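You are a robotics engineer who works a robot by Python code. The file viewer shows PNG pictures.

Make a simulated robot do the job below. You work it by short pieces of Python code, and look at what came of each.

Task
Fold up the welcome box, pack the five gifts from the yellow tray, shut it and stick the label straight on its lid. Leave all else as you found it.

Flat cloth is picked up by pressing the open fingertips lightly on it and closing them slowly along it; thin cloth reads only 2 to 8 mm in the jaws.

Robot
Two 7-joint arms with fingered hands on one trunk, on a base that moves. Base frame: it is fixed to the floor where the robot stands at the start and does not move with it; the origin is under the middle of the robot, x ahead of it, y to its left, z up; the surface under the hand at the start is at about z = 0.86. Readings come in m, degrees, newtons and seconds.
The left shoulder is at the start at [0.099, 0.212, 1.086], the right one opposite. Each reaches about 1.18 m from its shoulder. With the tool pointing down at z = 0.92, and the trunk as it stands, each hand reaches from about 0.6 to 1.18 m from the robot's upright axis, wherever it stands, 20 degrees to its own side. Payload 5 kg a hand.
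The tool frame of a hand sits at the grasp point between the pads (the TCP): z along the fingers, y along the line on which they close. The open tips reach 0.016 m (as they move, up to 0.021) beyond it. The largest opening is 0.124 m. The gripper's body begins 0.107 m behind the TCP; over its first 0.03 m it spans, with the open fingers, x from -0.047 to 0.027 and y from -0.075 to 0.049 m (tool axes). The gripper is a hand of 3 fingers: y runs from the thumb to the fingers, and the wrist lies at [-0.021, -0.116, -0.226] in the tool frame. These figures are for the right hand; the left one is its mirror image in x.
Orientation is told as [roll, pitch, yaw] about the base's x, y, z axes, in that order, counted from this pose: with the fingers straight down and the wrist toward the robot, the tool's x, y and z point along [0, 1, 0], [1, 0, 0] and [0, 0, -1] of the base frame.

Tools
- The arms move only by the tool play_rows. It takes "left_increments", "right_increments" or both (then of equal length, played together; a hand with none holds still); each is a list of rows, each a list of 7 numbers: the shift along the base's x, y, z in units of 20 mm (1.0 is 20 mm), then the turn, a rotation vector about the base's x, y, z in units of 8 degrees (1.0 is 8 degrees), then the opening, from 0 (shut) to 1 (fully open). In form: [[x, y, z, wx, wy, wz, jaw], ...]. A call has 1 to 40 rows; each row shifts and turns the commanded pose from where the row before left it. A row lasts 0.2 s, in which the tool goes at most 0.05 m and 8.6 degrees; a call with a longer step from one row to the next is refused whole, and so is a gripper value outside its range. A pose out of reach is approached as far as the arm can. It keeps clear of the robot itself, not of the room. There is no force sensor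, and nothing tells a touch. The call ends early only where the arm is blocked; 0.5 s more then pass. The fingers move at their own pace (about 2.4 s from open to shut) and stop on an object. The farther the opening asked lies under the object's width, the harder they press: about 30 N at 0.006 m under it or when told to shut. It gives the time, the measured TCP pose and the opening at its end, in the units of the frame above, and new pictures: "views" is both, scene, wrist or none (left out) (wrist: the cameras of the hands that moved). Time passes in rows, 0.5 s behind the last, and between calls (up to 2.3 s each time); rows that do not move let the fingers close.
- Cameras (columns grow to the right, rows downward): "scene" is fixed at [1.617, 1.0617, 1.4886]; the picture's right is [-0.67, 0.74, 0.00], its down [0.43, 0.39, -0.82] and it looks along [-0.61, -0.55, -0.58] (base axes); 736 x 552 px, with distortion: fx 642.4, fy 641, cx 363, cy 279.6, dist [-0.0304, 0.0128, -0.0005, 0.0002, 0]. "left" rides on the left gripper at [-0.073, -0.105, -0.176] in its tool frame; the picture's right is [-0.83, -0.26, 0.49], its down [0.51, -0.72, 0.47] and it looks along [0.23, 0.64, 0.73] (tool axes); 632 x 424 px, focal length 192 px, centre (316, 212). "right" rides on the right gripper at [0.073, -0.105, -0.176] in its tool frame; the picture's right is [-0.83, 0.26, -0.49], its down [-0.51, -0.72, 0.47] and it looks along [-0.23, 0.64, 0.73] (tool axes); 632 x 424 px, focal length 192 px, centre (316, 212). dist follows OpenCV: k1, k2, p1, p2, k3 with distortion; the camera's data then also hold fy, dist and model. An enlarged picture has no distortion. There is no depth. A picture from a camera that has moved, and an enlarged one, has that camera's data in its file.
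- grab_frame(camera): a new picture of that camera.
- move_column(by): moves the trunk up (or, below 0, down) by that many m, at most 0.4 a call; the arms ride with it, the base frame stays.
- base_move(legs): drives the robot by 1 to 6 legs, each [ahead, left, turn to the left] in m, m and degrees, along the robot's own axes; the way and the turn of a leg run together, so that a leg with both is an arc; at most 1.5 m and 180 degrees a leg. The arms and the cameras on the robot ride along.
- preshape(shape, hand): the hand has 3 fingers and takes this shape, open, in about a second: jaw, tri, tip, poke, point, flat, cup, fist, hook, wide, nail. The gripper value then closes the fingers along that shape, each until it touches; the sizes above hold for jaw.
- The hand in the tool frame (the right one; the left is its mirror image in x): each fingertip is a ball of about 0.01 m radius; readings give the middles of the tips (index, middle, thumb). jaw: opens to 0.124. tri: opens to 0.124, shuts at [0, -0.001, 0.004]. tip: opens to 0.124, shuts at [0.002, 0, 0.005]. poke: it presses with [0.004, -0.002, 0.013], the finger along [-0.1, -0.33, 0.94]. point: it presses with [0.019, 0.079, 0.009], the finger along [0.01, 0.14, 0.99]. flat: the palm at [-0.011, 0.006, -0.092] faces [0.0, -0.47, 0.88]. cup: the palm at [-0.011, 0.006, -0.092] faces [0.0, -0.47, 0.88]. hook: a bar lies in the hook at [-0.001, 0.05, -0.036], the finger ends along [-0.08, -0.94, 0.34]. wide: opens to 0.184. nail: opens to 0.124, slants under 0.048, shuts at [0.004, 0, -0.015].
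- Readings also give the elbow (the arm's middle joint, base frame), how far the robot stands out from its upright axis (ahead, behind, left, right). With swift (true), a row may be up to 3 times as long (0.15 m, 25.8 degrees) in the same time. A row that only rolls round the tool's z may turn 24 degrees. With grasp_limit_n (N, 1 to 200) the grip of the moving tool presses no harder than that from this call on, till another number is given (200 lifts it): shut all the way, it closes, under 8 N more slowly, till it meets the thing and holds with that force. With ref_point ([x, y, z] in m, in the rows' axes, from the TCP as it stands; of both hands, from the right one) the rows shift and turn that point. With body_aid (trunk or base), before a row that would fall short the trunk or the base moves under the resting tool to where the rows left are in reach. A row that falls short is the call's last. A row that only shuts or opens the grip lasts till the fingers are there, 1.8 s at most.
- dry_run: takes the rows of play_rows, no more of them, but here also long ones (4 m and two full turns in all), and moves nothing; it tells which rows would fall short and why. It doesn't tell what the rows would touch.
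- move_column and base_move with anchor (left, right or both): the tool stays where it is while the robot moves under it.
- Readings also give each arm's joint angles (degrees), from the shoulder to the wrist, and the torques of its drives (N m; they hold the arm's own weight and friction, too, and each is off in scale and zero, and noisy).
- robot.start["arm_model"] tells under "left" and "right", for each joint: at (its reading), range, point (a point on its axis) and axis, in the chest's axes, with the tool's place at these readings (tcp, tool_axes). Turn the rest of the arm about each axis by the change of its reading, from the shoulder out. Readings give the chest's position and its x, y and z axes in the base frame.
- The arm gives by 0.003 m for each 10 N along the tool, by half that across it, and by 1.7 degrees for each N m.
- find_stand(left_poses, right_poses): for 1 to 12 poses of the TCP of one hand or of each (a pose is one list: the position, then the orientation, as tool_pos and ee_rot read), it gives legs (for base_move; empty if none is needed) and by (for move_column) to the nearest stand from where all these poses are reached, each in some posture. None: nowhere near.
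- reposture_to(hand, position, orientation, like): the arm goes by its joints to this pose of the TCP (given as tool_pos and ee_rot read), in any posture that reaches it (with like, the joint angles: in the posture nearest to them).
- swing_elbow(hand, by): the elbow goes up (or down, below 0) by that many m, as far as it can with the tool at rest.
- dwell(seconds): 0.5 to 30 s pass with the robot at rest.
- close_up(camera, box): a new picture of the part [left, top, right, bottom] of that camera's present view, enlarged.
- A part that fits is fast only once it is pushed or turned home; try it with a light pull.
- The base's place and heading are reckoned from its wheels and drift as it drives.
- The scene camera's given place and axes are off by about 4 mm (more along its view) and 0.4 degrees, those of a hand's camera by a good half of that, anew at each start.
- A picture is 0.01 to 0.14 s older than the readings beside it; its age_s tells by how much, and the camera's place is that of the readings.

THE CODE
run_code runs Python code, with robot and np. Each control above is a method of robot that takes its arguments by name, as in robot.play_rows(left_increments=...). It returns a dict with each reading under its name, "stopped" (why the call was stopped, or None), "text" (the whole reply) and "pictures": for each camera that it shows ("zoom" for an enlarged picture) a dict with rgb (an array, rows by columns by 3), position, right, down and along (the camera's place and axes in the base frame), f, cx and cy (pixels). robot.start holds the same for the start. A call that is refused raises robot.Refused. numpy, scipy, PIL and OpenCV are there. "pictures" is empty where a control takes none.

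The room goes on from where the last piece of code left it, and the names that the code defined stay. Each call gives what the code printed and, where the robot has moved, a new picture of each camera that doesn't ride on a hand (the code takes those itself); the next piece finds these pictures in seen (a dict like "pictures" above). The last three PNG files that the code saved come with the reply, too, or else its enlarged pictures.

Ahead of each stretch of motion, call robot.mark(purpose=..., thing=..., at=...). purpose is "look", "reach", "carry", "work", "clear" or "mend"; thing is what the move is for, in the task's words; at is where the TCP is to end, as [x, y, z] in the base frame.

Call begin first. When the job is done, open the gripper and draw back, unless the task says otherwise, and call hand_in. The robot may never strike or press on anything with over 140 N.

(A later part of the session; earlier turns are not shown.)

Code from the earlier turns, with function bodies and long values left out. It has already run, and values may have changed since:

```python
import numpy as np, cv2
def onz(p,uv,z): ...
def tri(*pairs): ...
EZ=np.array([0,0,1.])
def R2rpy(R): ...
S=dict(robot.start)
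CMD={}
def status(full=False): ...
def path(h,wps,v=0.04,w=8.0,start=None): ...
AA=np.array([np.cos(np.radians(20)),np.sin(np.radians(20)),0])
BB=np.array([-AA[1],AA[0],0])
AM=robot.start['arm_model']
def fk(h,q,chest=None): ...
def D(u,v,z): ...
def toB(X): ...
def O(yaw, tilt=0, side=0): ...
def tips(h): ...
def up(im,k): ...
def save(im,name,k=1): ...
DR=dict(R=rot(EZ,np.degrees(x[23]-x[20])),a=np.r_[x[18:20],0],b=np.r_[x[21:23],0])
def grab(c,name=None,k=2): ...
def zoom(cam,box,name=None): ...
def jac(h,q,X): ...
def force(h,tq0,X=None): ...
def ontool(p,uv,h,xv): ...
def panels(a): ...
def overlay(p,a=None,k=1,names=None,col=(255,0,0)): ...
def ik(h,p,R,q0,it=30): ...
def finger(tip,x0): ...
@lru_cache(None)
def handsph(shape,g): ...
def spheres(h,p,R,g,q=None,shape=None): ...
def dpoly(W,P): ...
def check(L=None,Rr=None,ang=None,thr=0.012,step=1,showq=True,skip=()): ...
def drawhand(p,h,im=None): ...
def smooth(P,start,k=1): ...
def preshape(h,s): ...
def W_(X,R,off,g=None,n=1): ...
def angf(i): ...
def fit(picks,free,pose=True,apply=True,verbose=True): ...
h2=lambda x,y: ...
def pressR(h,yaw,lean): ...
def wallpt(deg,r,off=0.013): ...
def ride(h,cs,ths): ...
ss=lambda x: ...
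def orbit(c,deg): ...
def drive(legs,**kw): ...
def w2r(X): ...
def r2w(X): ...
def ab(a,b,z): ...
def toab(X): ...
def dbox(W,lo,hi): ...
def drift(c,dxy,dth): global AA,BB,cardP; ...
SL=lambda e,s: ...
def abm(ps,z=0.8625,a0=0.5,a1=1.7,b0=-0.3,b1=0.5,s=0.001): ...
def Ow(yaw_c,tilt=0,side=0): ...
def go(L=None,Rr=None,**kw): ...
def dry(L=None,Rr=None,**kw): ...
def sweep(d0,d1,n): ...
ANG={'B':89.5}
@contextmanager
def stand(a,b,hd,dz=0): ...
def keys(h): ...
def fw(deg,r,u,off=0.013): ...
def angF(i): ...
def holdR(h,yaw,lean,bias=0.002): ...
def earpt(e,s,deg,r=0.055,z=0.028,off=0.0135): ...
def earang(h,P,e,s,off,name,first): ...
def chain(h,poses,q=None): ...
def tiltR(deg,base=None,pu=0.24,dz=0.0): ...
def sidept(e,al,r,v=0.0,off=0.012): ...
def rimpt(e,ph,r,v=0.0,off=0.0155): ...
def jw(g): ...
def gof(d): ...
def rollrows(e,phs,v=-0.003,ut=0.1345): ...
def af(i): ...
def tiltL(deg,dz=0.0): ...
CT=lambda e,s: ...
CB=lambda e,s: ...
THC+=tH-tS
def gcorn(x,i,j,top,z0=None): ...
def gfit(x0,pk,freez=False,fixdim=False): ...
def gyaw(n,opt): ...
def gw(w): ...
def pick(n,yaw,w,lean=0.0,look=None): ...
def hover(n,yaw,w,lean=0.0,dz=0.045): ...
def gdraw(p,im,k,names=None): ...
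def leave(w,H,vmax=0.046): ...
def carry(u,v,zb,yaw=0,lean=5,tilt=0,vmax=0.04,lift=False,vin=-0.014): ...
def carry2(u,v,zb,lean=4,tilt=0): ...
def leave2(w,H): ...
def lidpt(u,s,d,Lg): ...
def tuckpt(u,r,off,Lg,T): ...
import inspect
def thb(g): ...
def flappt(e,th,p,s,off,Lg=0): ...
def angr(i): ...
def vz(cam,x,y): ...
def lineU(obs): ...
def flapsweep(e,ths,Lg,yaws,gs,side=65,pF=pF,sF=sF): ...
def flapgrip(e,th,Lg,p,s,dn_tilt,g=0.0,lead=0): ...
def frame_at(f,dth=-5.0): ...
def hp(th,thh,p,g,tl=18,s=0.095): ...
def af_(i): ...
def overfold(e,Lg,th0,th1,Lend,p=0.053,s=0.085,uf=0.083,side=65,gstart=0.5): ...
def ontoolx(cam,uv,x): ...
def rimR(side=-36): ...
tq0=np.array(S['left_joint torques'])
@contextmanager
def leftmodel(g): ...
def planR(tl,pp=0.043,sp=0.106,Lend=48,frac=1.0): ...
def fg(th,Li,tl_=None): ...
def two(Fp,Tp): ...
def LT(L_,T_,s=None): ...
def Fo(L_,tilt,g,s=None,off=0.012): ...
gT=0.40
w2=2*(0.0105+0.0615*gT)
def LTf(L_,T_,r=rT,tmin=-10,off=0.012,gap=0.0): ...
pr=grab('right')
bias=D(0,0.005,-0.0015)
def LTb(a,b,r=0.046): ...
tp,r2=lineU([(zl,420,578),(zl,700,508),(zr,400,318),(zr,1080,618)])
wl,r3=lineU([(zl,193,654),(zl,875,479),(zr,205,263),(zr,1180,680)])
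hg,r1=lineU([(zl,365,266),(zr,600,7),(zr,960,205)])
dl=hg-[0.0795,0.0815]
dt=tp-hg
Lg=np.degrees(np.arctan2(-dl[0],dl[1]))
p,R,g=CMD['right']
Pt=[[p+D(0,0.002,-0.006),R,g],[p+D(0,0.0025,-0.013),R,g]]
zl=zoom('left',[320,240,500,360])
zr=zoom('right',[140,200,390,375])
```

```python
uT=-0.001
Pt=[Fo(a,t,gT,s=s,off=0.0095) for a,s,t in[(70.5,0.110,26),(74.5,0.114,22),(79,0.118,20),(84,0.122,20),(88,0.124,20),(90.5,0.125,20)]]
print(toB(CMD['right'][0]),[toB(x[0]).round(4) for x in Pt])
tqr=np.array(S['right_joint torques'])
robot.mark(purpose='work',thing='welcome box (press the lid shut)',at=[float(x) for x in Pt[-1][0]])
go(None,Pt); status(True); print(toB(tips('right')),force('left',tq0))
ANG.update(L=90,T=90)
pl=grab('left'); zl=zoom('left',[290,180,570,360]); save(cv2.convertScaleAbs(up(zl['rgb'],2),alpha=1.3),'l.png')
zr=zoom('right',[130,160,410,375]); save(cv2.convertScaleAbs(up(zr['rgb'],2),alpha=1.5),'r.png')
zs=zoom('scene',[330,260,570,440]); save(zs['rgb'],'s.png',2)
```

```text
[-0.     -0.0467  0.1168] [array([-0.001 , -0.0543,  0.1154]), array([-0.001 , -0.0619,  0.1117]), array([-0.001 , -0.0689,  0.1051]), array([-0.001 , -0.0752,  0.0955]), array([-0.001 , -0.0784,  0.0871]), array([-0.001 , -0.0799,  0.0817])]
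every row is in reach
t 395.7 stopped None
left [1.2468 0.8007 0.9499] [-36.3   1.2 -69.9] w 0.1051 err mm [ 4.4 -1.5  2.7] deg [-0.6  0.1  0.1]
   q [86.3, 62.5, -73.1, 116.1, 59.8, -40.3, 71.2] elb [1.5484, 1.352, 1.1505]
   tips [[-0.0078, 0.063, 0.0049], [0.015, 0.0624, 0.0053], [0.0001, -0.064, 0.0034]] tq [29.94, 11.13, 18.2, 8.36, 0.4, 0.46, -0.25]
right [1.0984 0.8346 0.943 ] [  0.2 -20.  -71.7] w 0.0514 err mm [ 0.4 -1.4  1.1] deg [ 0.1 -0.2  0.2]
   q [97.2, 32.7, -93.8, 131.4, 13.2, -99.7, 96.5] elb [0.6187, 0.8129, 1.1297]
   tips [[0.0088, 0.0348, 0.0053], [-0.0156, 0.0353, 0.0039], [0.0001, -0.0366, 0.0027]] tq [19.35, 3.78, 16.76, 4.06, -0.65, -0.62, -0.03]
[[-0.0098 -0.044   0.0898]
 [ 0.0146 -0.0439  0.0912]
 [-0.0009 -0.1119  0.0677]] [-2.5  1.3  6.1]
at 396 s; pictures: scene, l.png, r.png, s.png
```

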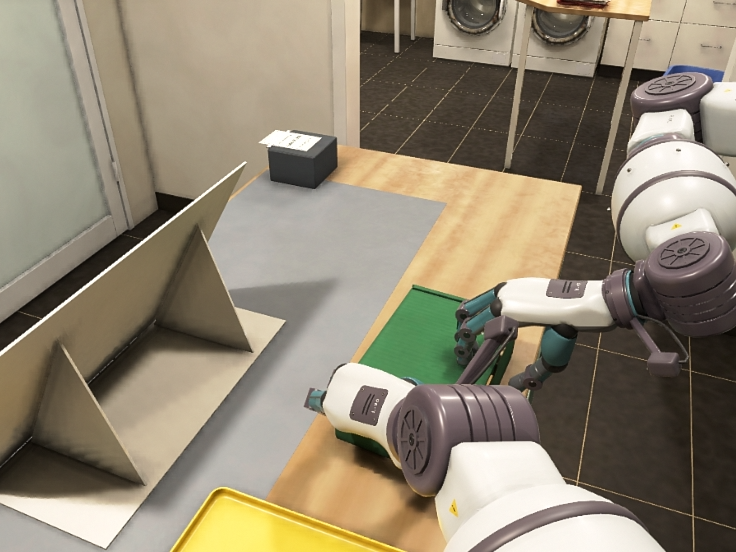

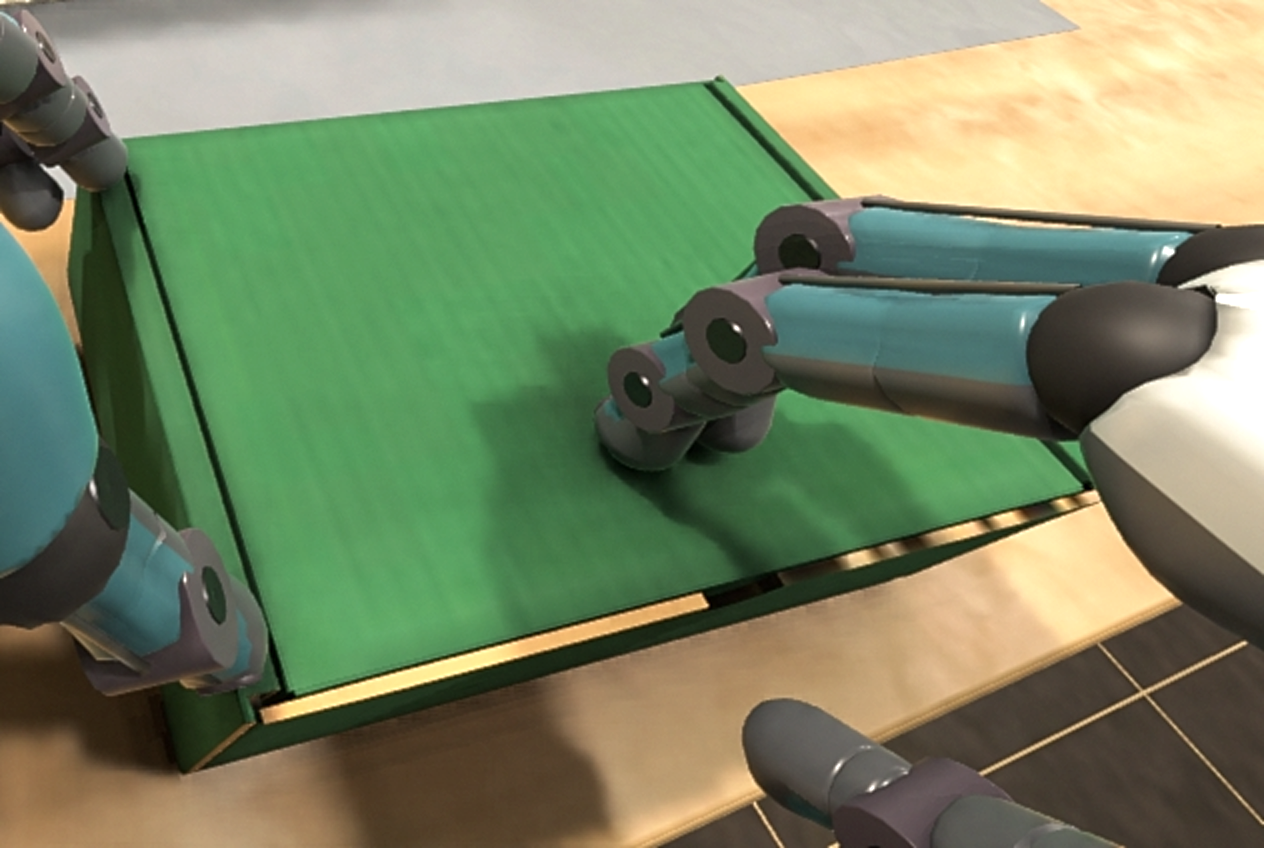

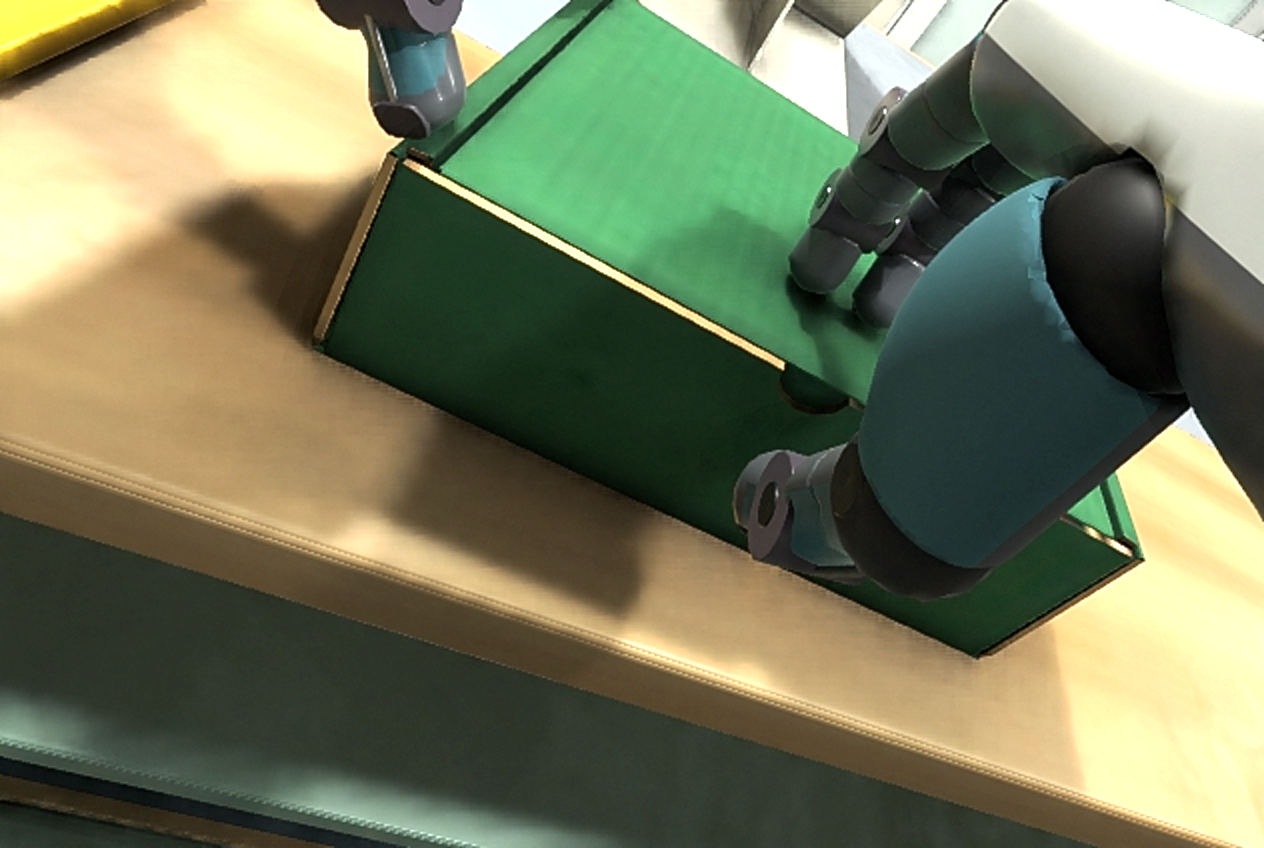

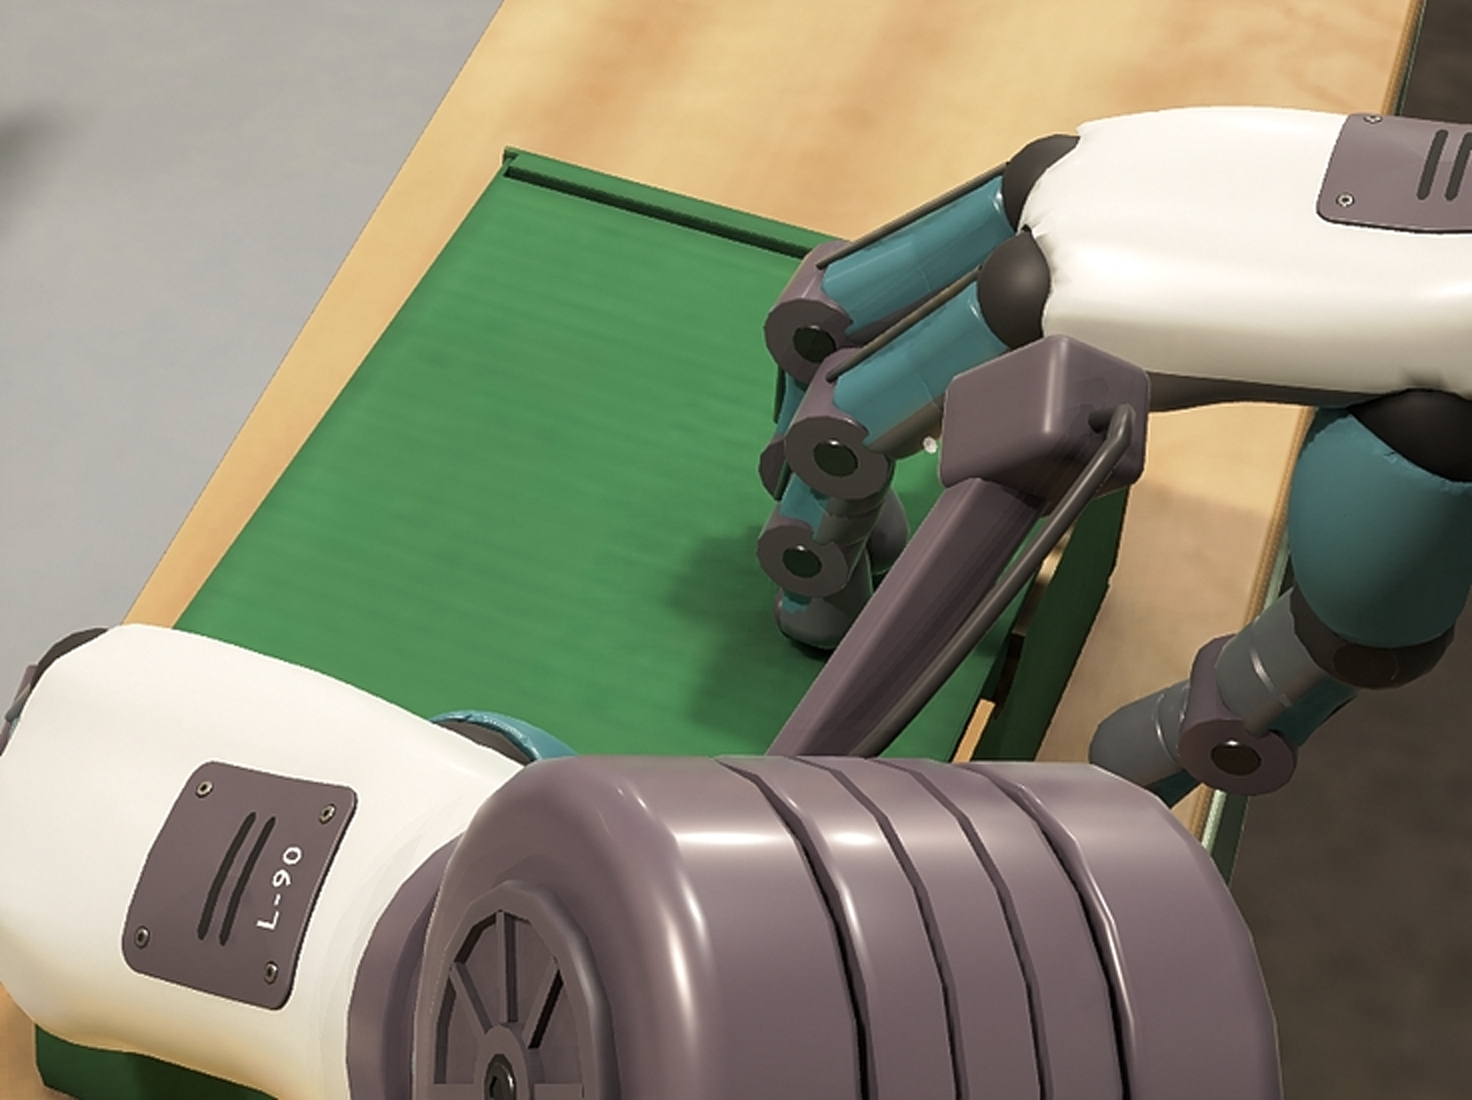

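```python
zd=zoom('scene',[250,115,350,195]); save(zd['rgb'],'s.png',2)
zd2=zoom('left',[410,80,500,140]); save(zd2['rgb'],'l.png',2)
print({k:S[k] for k in S if k not in('text',) and 'joint' not in k and 'tips' not in k})
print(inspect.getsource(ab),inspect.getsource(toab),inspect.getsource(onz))
```

```text
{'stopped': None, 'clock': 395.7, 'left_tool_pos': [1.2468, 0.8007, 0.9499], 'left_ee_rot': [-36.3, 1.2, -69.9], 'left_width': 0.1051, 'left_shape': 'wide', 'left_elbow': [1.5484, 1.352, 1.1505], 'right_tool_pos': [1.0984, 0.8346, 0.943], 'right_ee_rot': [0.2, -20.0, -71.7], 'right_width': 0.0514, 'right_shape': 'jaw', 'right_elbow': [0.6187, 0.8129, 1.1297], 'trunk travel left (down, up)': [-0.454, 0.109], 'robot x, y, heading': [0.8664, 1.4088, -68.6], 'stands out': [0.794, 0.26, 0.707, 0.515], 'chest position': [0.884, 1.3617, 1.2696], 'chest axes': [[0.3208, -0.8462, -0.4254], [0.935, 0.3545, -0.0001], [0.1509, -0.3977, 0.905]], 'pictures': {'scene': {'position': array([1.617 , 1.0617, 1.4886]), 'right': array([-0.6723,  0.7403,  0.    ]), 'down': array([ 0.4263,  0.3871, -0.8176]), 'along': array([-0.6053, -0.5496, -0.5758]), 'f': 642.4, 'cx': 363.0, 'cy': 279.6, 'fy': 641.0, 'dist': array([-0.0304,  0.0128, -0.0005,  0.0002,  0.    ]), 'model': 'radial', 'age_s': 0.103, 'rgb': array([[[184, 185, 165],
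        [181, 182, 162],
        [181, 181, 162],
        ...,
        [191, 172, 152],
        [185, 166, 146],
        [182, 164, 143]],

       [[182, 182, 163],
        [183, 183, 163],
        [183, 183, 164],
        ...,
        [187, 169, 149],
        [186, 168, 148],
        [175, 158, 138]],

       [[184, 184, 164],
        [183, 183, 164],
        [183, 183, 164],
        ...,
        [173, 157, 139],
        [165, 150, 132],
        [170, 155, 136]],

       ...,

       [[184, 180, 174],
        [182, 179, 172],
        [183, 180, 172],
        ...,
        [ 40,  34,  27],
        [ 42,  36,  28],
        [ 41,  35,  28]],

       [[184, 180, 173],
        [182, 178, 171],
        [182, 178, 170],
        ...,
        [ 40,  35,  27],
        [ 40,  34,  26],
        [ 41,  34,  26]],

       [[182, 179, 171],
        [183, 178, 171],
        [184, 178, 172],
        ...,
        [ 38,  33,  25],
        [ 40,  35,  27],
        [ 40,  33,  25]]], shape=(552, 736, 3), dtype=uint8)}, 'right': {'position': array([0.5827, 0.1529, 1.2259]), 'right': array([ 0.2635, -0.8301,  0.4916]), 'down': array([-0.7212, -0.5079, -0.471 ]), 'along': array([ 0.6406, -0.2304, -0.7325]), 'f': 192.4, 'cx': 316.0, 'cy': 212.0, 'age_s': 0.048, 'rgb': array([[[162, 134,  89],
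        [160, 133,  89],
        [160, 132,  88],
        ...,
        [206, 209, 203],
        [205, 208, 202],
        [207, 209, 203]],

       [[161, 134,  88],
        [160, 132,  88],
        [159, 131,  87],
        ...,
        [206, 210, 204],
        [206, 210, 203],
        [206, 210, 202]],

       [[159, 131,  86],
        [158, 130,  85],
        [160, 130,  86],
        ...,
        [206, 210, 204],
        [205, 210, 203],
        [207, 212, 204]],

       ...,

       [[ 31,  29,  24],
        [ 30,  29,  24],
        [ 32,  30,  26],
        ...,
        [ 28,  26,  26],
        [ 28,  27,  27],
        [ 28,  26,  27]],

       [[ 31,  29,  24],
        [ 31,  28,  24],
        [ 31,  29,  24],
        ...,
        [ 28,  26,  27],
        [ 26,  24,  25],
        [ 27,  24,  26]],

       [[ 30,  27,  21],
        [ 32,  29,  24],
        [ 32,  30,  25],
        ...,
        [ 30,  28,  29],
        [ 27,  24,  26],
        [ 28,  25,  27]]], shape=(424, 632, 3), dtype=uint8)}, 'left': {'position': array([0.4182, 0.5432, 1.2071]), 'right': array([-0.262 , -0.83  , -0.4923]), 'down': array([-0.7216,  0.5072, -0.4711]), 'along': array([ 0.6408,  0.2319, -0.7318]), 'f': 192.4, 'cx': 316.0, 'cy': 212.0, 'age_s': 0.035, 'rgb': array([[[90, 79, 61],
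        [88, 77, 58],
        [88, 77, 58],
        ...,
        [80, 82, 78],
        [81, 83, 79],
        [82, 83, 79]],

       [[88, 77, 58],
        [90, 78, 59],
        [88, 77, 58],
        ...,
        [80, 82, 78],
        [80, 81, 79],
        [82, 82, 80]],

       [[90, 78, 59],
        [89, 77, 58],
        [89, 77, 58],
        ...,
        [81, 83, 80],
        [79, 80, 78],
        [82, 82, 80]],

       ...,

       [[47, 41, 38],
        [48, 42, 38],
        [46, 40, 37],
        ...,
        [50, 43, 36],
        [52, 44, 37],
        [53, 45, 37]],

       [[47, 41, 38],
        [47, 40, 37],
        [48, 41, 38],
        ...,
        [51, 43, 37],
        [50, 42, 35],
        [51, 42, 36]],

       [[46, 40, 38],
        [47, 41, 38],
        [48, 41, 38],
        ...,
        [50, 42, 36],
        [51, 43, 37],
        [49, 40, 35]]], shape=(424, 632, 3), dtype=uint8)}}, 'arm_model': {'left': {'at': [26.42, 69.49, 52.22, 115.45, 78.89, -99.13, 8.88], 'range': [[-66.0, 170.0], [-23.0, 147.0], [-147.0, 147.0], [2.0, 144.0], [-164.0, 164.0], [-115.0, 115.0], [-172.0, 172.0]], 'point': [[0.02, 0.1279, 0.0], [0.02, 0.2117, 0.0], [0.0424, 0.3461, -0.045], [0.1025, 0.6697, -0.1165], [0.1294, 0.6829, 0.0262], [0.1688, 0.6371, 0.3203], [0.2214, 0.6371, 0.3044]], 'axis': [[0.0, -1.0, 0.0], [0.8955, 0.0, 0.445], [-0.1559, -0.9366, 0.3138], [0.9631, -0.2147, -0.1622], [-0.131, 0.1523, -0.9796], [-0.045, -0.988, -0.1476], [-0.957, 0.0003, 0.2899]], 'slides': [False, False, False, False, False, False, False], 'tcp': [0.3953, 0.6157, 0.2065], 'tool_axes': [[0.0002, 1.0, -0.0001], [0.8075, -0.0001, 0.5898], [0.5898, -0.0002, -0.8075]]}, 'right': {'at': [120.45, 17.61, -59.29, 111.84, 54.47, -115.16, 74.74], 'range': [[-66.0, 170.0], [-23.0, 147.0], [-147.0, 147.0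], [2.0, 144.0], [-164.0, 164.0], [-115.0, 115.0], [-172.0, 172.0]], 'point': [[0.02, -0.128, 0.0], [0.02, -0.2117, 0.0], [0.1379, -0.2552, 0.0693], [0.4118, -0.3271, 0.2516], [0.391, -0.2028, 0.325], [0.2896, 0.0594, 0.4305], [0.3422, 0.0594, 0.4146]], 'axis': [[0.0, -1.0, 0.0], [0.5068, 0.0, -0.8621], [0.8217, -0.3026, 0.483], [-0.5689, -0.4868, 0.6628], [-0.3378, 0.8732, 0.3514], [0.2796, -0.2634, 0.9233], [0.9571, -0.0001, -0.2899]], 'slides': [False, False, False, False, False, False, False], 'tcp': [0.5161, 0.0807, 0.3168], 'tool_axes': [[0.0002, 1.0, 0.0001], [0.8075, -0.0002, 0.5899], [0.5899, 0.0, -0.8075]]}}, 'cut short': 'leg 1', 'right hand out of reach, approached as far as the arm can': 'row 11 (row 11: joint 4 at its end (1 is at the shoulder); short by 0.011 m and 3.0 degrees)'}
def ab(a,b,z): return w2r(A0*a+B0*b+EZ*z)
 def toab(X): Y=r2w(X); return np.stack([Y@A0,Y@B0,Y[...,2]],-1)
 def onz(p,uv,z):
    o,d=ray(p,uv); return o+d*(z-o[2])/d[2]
at 396 s; pictures: s.png, l.png
```

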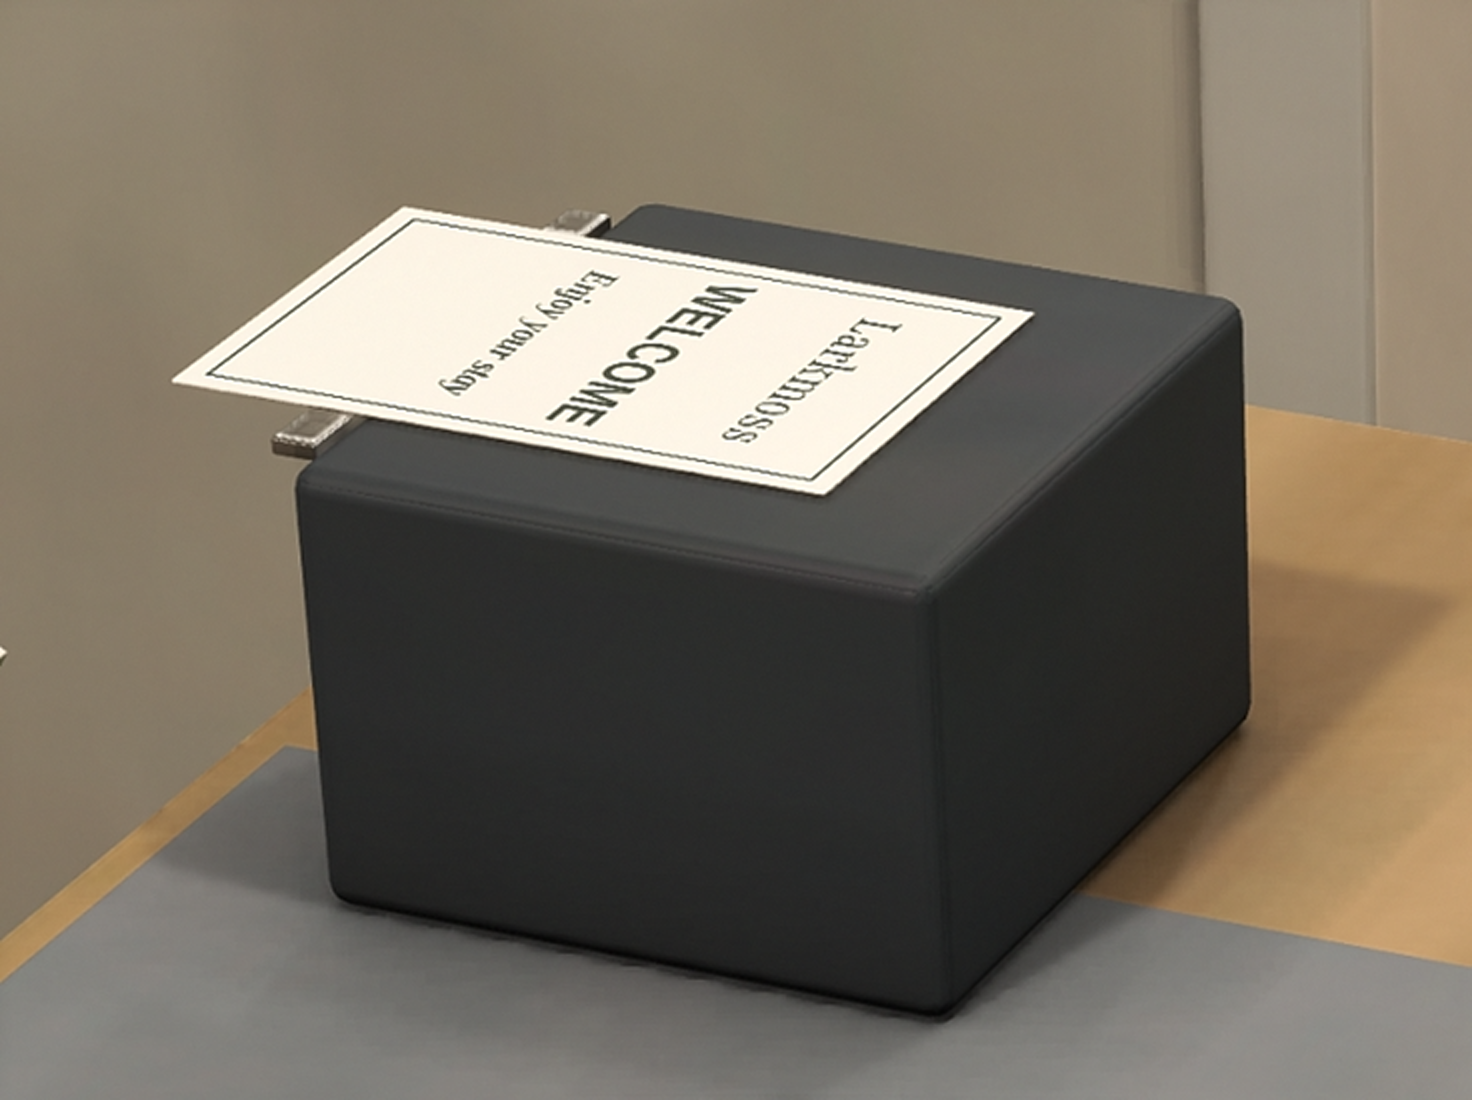

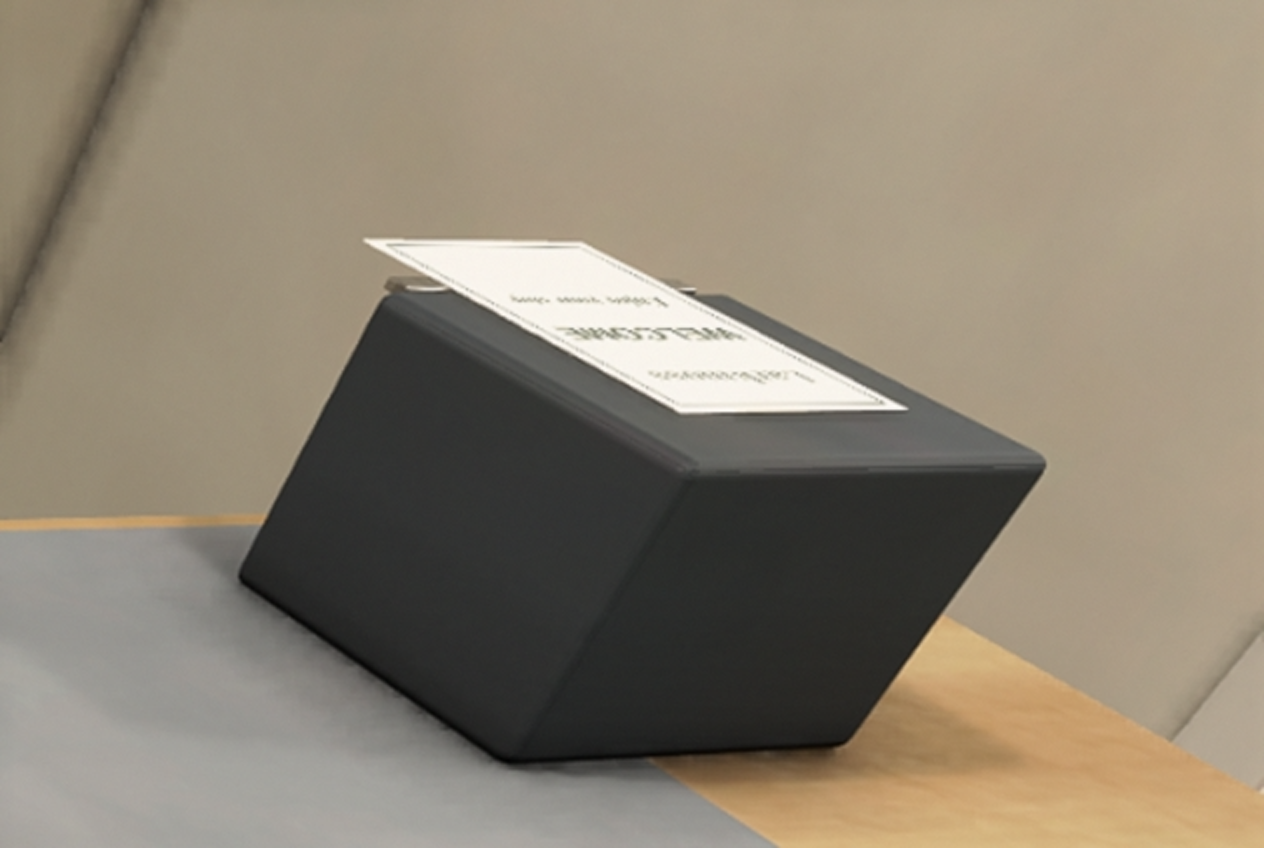

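```python
pts={'free+a':((172,382),(364,239)),'free-a':((403,207),(583,241)),'top-a':((1035,313),(907,408)),'top+a':((826,494),(681,413)),'bar+a out':((272,436),(386,281)),'disp top near':((933,592),(694,472)),'disp bot near':((948,1020),(513,765)),'disp bot -a':((1250,718),(845,747))}
LB={}
for k,(a,b) in pts.items():
    X,e=tri((zd,h2(*a)),(zd2,h2(*b))); LB[k]=X; print(k,toab(X).round(4),e,' on z:',toab(onz(zd,h2(*a),0.941 if 'bot' not in k else 0.862)).round(4))
print(np.linalg.norm(LB['free+a']-LB['free-a']),np.linalg.norm(LB['top+a']-LB['top-a']),np.linalg.norm(LB['free+a']-LB['top+a']),np.linalg.norm(LB['free-a']-LB['top-a']))
print(toab(np.r_[S['robot x, y, heading'][:2],0]),THC,DR)
```

```text
free+a [ 0.7586 -0.2536  0.9349] [0.0013, 0.0013]  on z: [ 0.7732 -0.2457  0.941 ]
free-a [ 0.6804 -0.2543  0.9346] [0.0017, 0.0017]  on z: [ 0.6974 -0.2459  0.941 ]
top-a [ 0.6846 -0.1382  0.9358] [0.0011, 0.0011]  on z: [ 0.6977 -0.1328  0.941 ]
top+a [ 0.7582 -0.1394  0.9349] [0.0011, 0.0011]  on z: [ 0.7724 -0.133   0.941 ]
bar+a out [ 0.7675 -0.2315  0.9326] [0.0006, 0.0006]  on z: [ 0.7854 -0.2213  0.941 ]
disp top near [ 0.7813 -0.1104  0.9332] [0.0009, 0.0009]  on z: [ 0.798  -0.1028  0.941 ]
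disp bot near [ 0.7779 -0.1124  0.8599] [0.0016, 0.0016]  on z: [ 0.7842 -0.1105  0.862 ]
disp bot -a [ 0.6602 -0.1129  0.8592] [0.0014, 0.0014]  on z: [ 0.6679 -0.1106  0.862 ]
0.07817577114925855 0.07356961547429083 0.11421438343017032 0.11622350726965155
[1.2838 0.9895 0.    ] -157.54378450378908 {'R': array([[ 0.9991, -0.0429,  0.    ],
       [ 0.0429,  0.9991,  0.    ],
       [ 0.    ,  0.    ,  1.    ]]), 'a': array([0.7772, 0.4225, 0.    ]), 'b': array([0.8163, 0.4593, 0.    ])}
at 396 s; pictures: none, as the robot has not moved
```

```python
ps=grab('scene','s.png')
for nm,uv in(('corner skirting',(157,207)),('door bottom',(118,233)),('door bottom2',(40,297)),('wall right',(250,222)),('door frame R',(655,318)),('door frame R2',(672,322))):
    print(nm,toab(onz(ps,np.array(uv,float),0.0)).round(2))
Rpl=Ow(-90,90); print('z',Rpl[:,2]@AA,Rpl[:,2]@BB,'y',Rpl[:,1])
Xl=ab(0.720,-0.2485,0.9355)
qseed=[[60,40,-60,100,20,-60,60],[100,60,-80,100,60,-30,60],[40,50,-40,100,-60,60,0],[60,60,-60,90,100,60,-60]]
rg=np.array(AM['right']['range'])
for (a,b,hd) in[(0.1,0.0,0),(0.1,0.15,-10),(0.12,0.3,-25),(0.15,0.45,-40),(0.1,0.15,0),(0.1,0.3,-10)]:
    with stand(a,b,THC+180+hd):
        out=[]
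        for X in(Xl,Xl-BB*0.1+EZ*0.04):
            best=None
            for q0 in qseed:
                q,e=ik('right',X,Rpl,q0,it=80); m=np.min(np.minimum(q-rg[:,0],rg[:,1]-q))
                if e<0.002 and(best is None or m>best[0]): best=(int(m),np.round(q).astype(int).tolist(),toab(fk('right',q)[2][3]).round(2).tolist())
            out.append(best)
        print(a,b,hd,out)
rpy=R2rpy(Rpl); print(robot.find_stand(right_poses=[[float(x) for x in list(X)+list(rpy)] for X in(Xl,Xl-BB*0.1+EZ*0.04)])['text'])
```

```text
corner skirting [-0.26 -1.49  0.  ]
door bottom [ 0.01 -1.5   0.  ]
door bottom2 [ 0.51 -1.46  0.  ]
wall right [-0.3 -1.   0. ]
door frame R [-0.25  0.76  0.  ]
door frame R2 [-0.25  0.82  0.  ]
z 1.6653345369377348e-16 1.0 y [-0.  0.  1.]
0.1 0.0 0 [(26, [48, 46, -37, 76, 1, 88, 71], [0.32, -0.54, 0.95]), (19, [50, 52, -35, 71, 5, 95, 76], [0.32, -0.58, 0.99])]
0.1 0.15 -10 [(9, [62, 37, -39, 53, -4, 106, 82], [0.33, -0.38, 0.96]), None]
0.12 0.3 -25 [None, None]
0.15 0.45 -40 [None, None]
0.1 0.15 0 [(10, [52, 50, -36, 60, 4, 104, 77], [0.33, -0.42, 0.98]), (1, [57, 52, -35, 49, 6, 113, 85], [0.35, -0.43, 1.01])]
0.1 0.3 -10 [None, None]
solution.py:74: UserWarning: Gimbal lock detected. Setting third angle to zero since it is not possible to uniquely determine all angles.
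legs: [[1.05, -0.975, 0.0], [0.0, 0.0, 15.0]]
by: -0.3
at 396 s; pictures: scene, s.png
```

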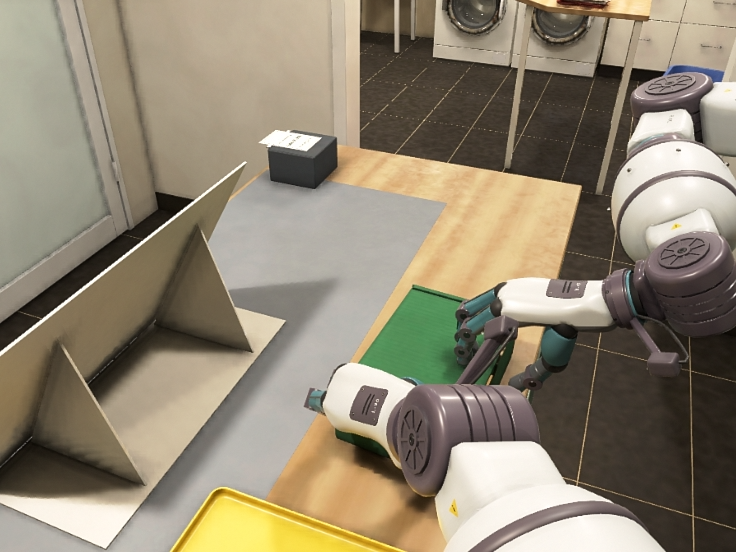

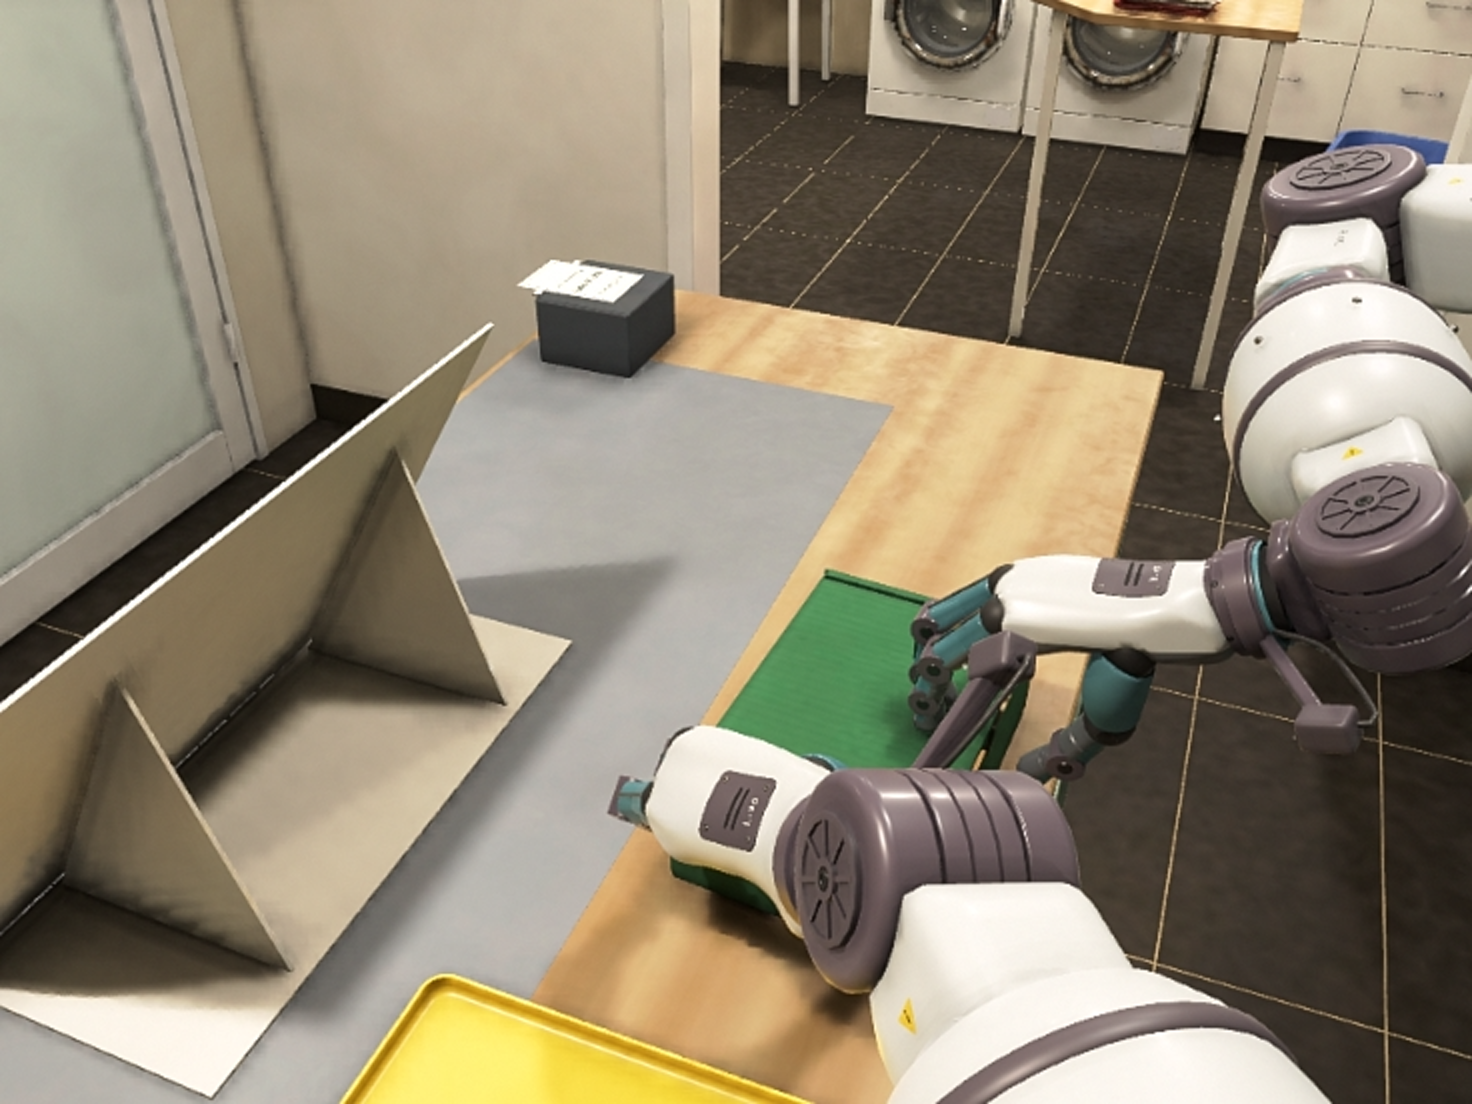

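```python
p,R,g=CMD['right']; RR=path('right',[(p+D(0,-0.002,0.012),R,g,2),(p+D(0.03,-0.005,0.06),R,g,2),(p+D(0.12,-0.005,0.15),O(90,25),g,3)])
p,R,g=CMD['left']; LL=path('left',[(p,R,g,2),(p+D(-0.006,0,0.03),R,g,2),(p+D(-0.015,-0.04,0.13),O(90,12,-18),0.45,3)])
robot.mark(purpose='clear',thing='welcome box',at=[float(x) for x in RR[-1][0]])
go(smooth(LL,CMD['left']),smooth(RR,CMD['right'])); status()
pl=grab('left'); pr=grab('right'); zs=zoom('scene',[320,270,560,500]); save(zs['rgb'],'s.png',2); save(pl['rgb'],'l.png',2); save(pr['rgb'],'r.png',2)
```

```text
right hand would fall short: row 8 (row 8: joint 4 at its end (1 is at the shoulder); short by 0.009 m and 0.0 degrees; the last pose is in reach with the trunk moved by 0.05 m; with body_aid the robot looks for a place from which the rows are in reach)
Traceback (most recent call last):
  File "code214", line 4, in <module>
    go(smooth(LL,CMD['left']),smooth(RR,CMD['right'])); status()
    ~~^^^^^^^^^^^^^^^^^^^^^^^^^^^^^^^^^^^^^^^^^^^^^^^^
  File "code39", line 4, in go
    if 'every row is in reach' not in r['text']: raise RuntimeError('not in reach')
                                                 ^^^^^^^^^^^^^^^^^^^^^^^^^^^^^^^^^^
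RuntimeError: not in reach
at 396 s; pictures: scene
```

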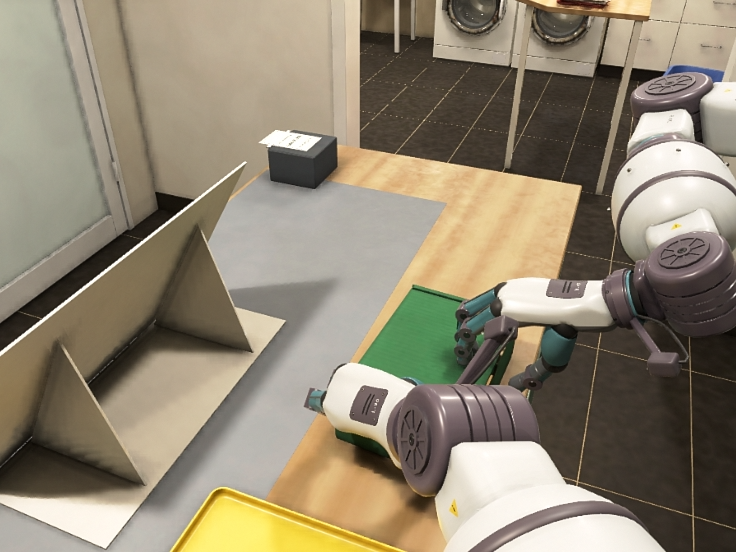

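```python
p,R,g=CMD['right']; RR=path('right',[(p+D(0,-0.002,0.012),R,g,2),(p+D(0.025,0.01,0.06),R,g,2),(p+D(0.11,0.05,0.14),O(95,20),g,3)])
p,R,g=CMD['left']; LL=path('left',[(p,R,g,2),(p+D(-0.006,0,0.03),R,g,2),(p+D(-0.01,-0.015,0.13),O(90,10,-20),0.45,3)])
robot.mark(purpose='clear',thing='welcome box',at=[float(x) for x in RR[-1][0]])
go(smooth(LL,CMD['left']),smooth(RR,CMD['right'])); status()
pl=grab('left'); pr=grab('right'); zs=zoom('scene',[320,270,560,500]); save(zs['rgb'],'s.png',2); save(pl['rgb'],'l.png',2); save(pr['rgb'],'r.png',2)
```

```text
every row is in reach
t 397.8 stopped None
left [1.251  0.8168 1.0745] [-20.3  -9.4 -68.5] w 0.0745 err mm [ 3.8 -2.7 -2.7] deg [-0.   0.  -0.1]
   q [97.4, 62.7, -69.8, 127.4, 50.1, -62.1, 75.7] elb [1.5555, 1.3384, 1.1966]
right [1.0109 0.7543 1.0825] [ -0.1 -19.9 -66.7] w 0.0509 err mm [1.8 0.1 0.6] deg [0.1 0.1 0.1]
   q [107.9, 50.7, -83.0, 135.1, 31.5, -85.3, 81.7] elb [0.4817, 0.8412, 1.2244]
at 398 s; pictures: scene, s.png, l.png, r.png
```

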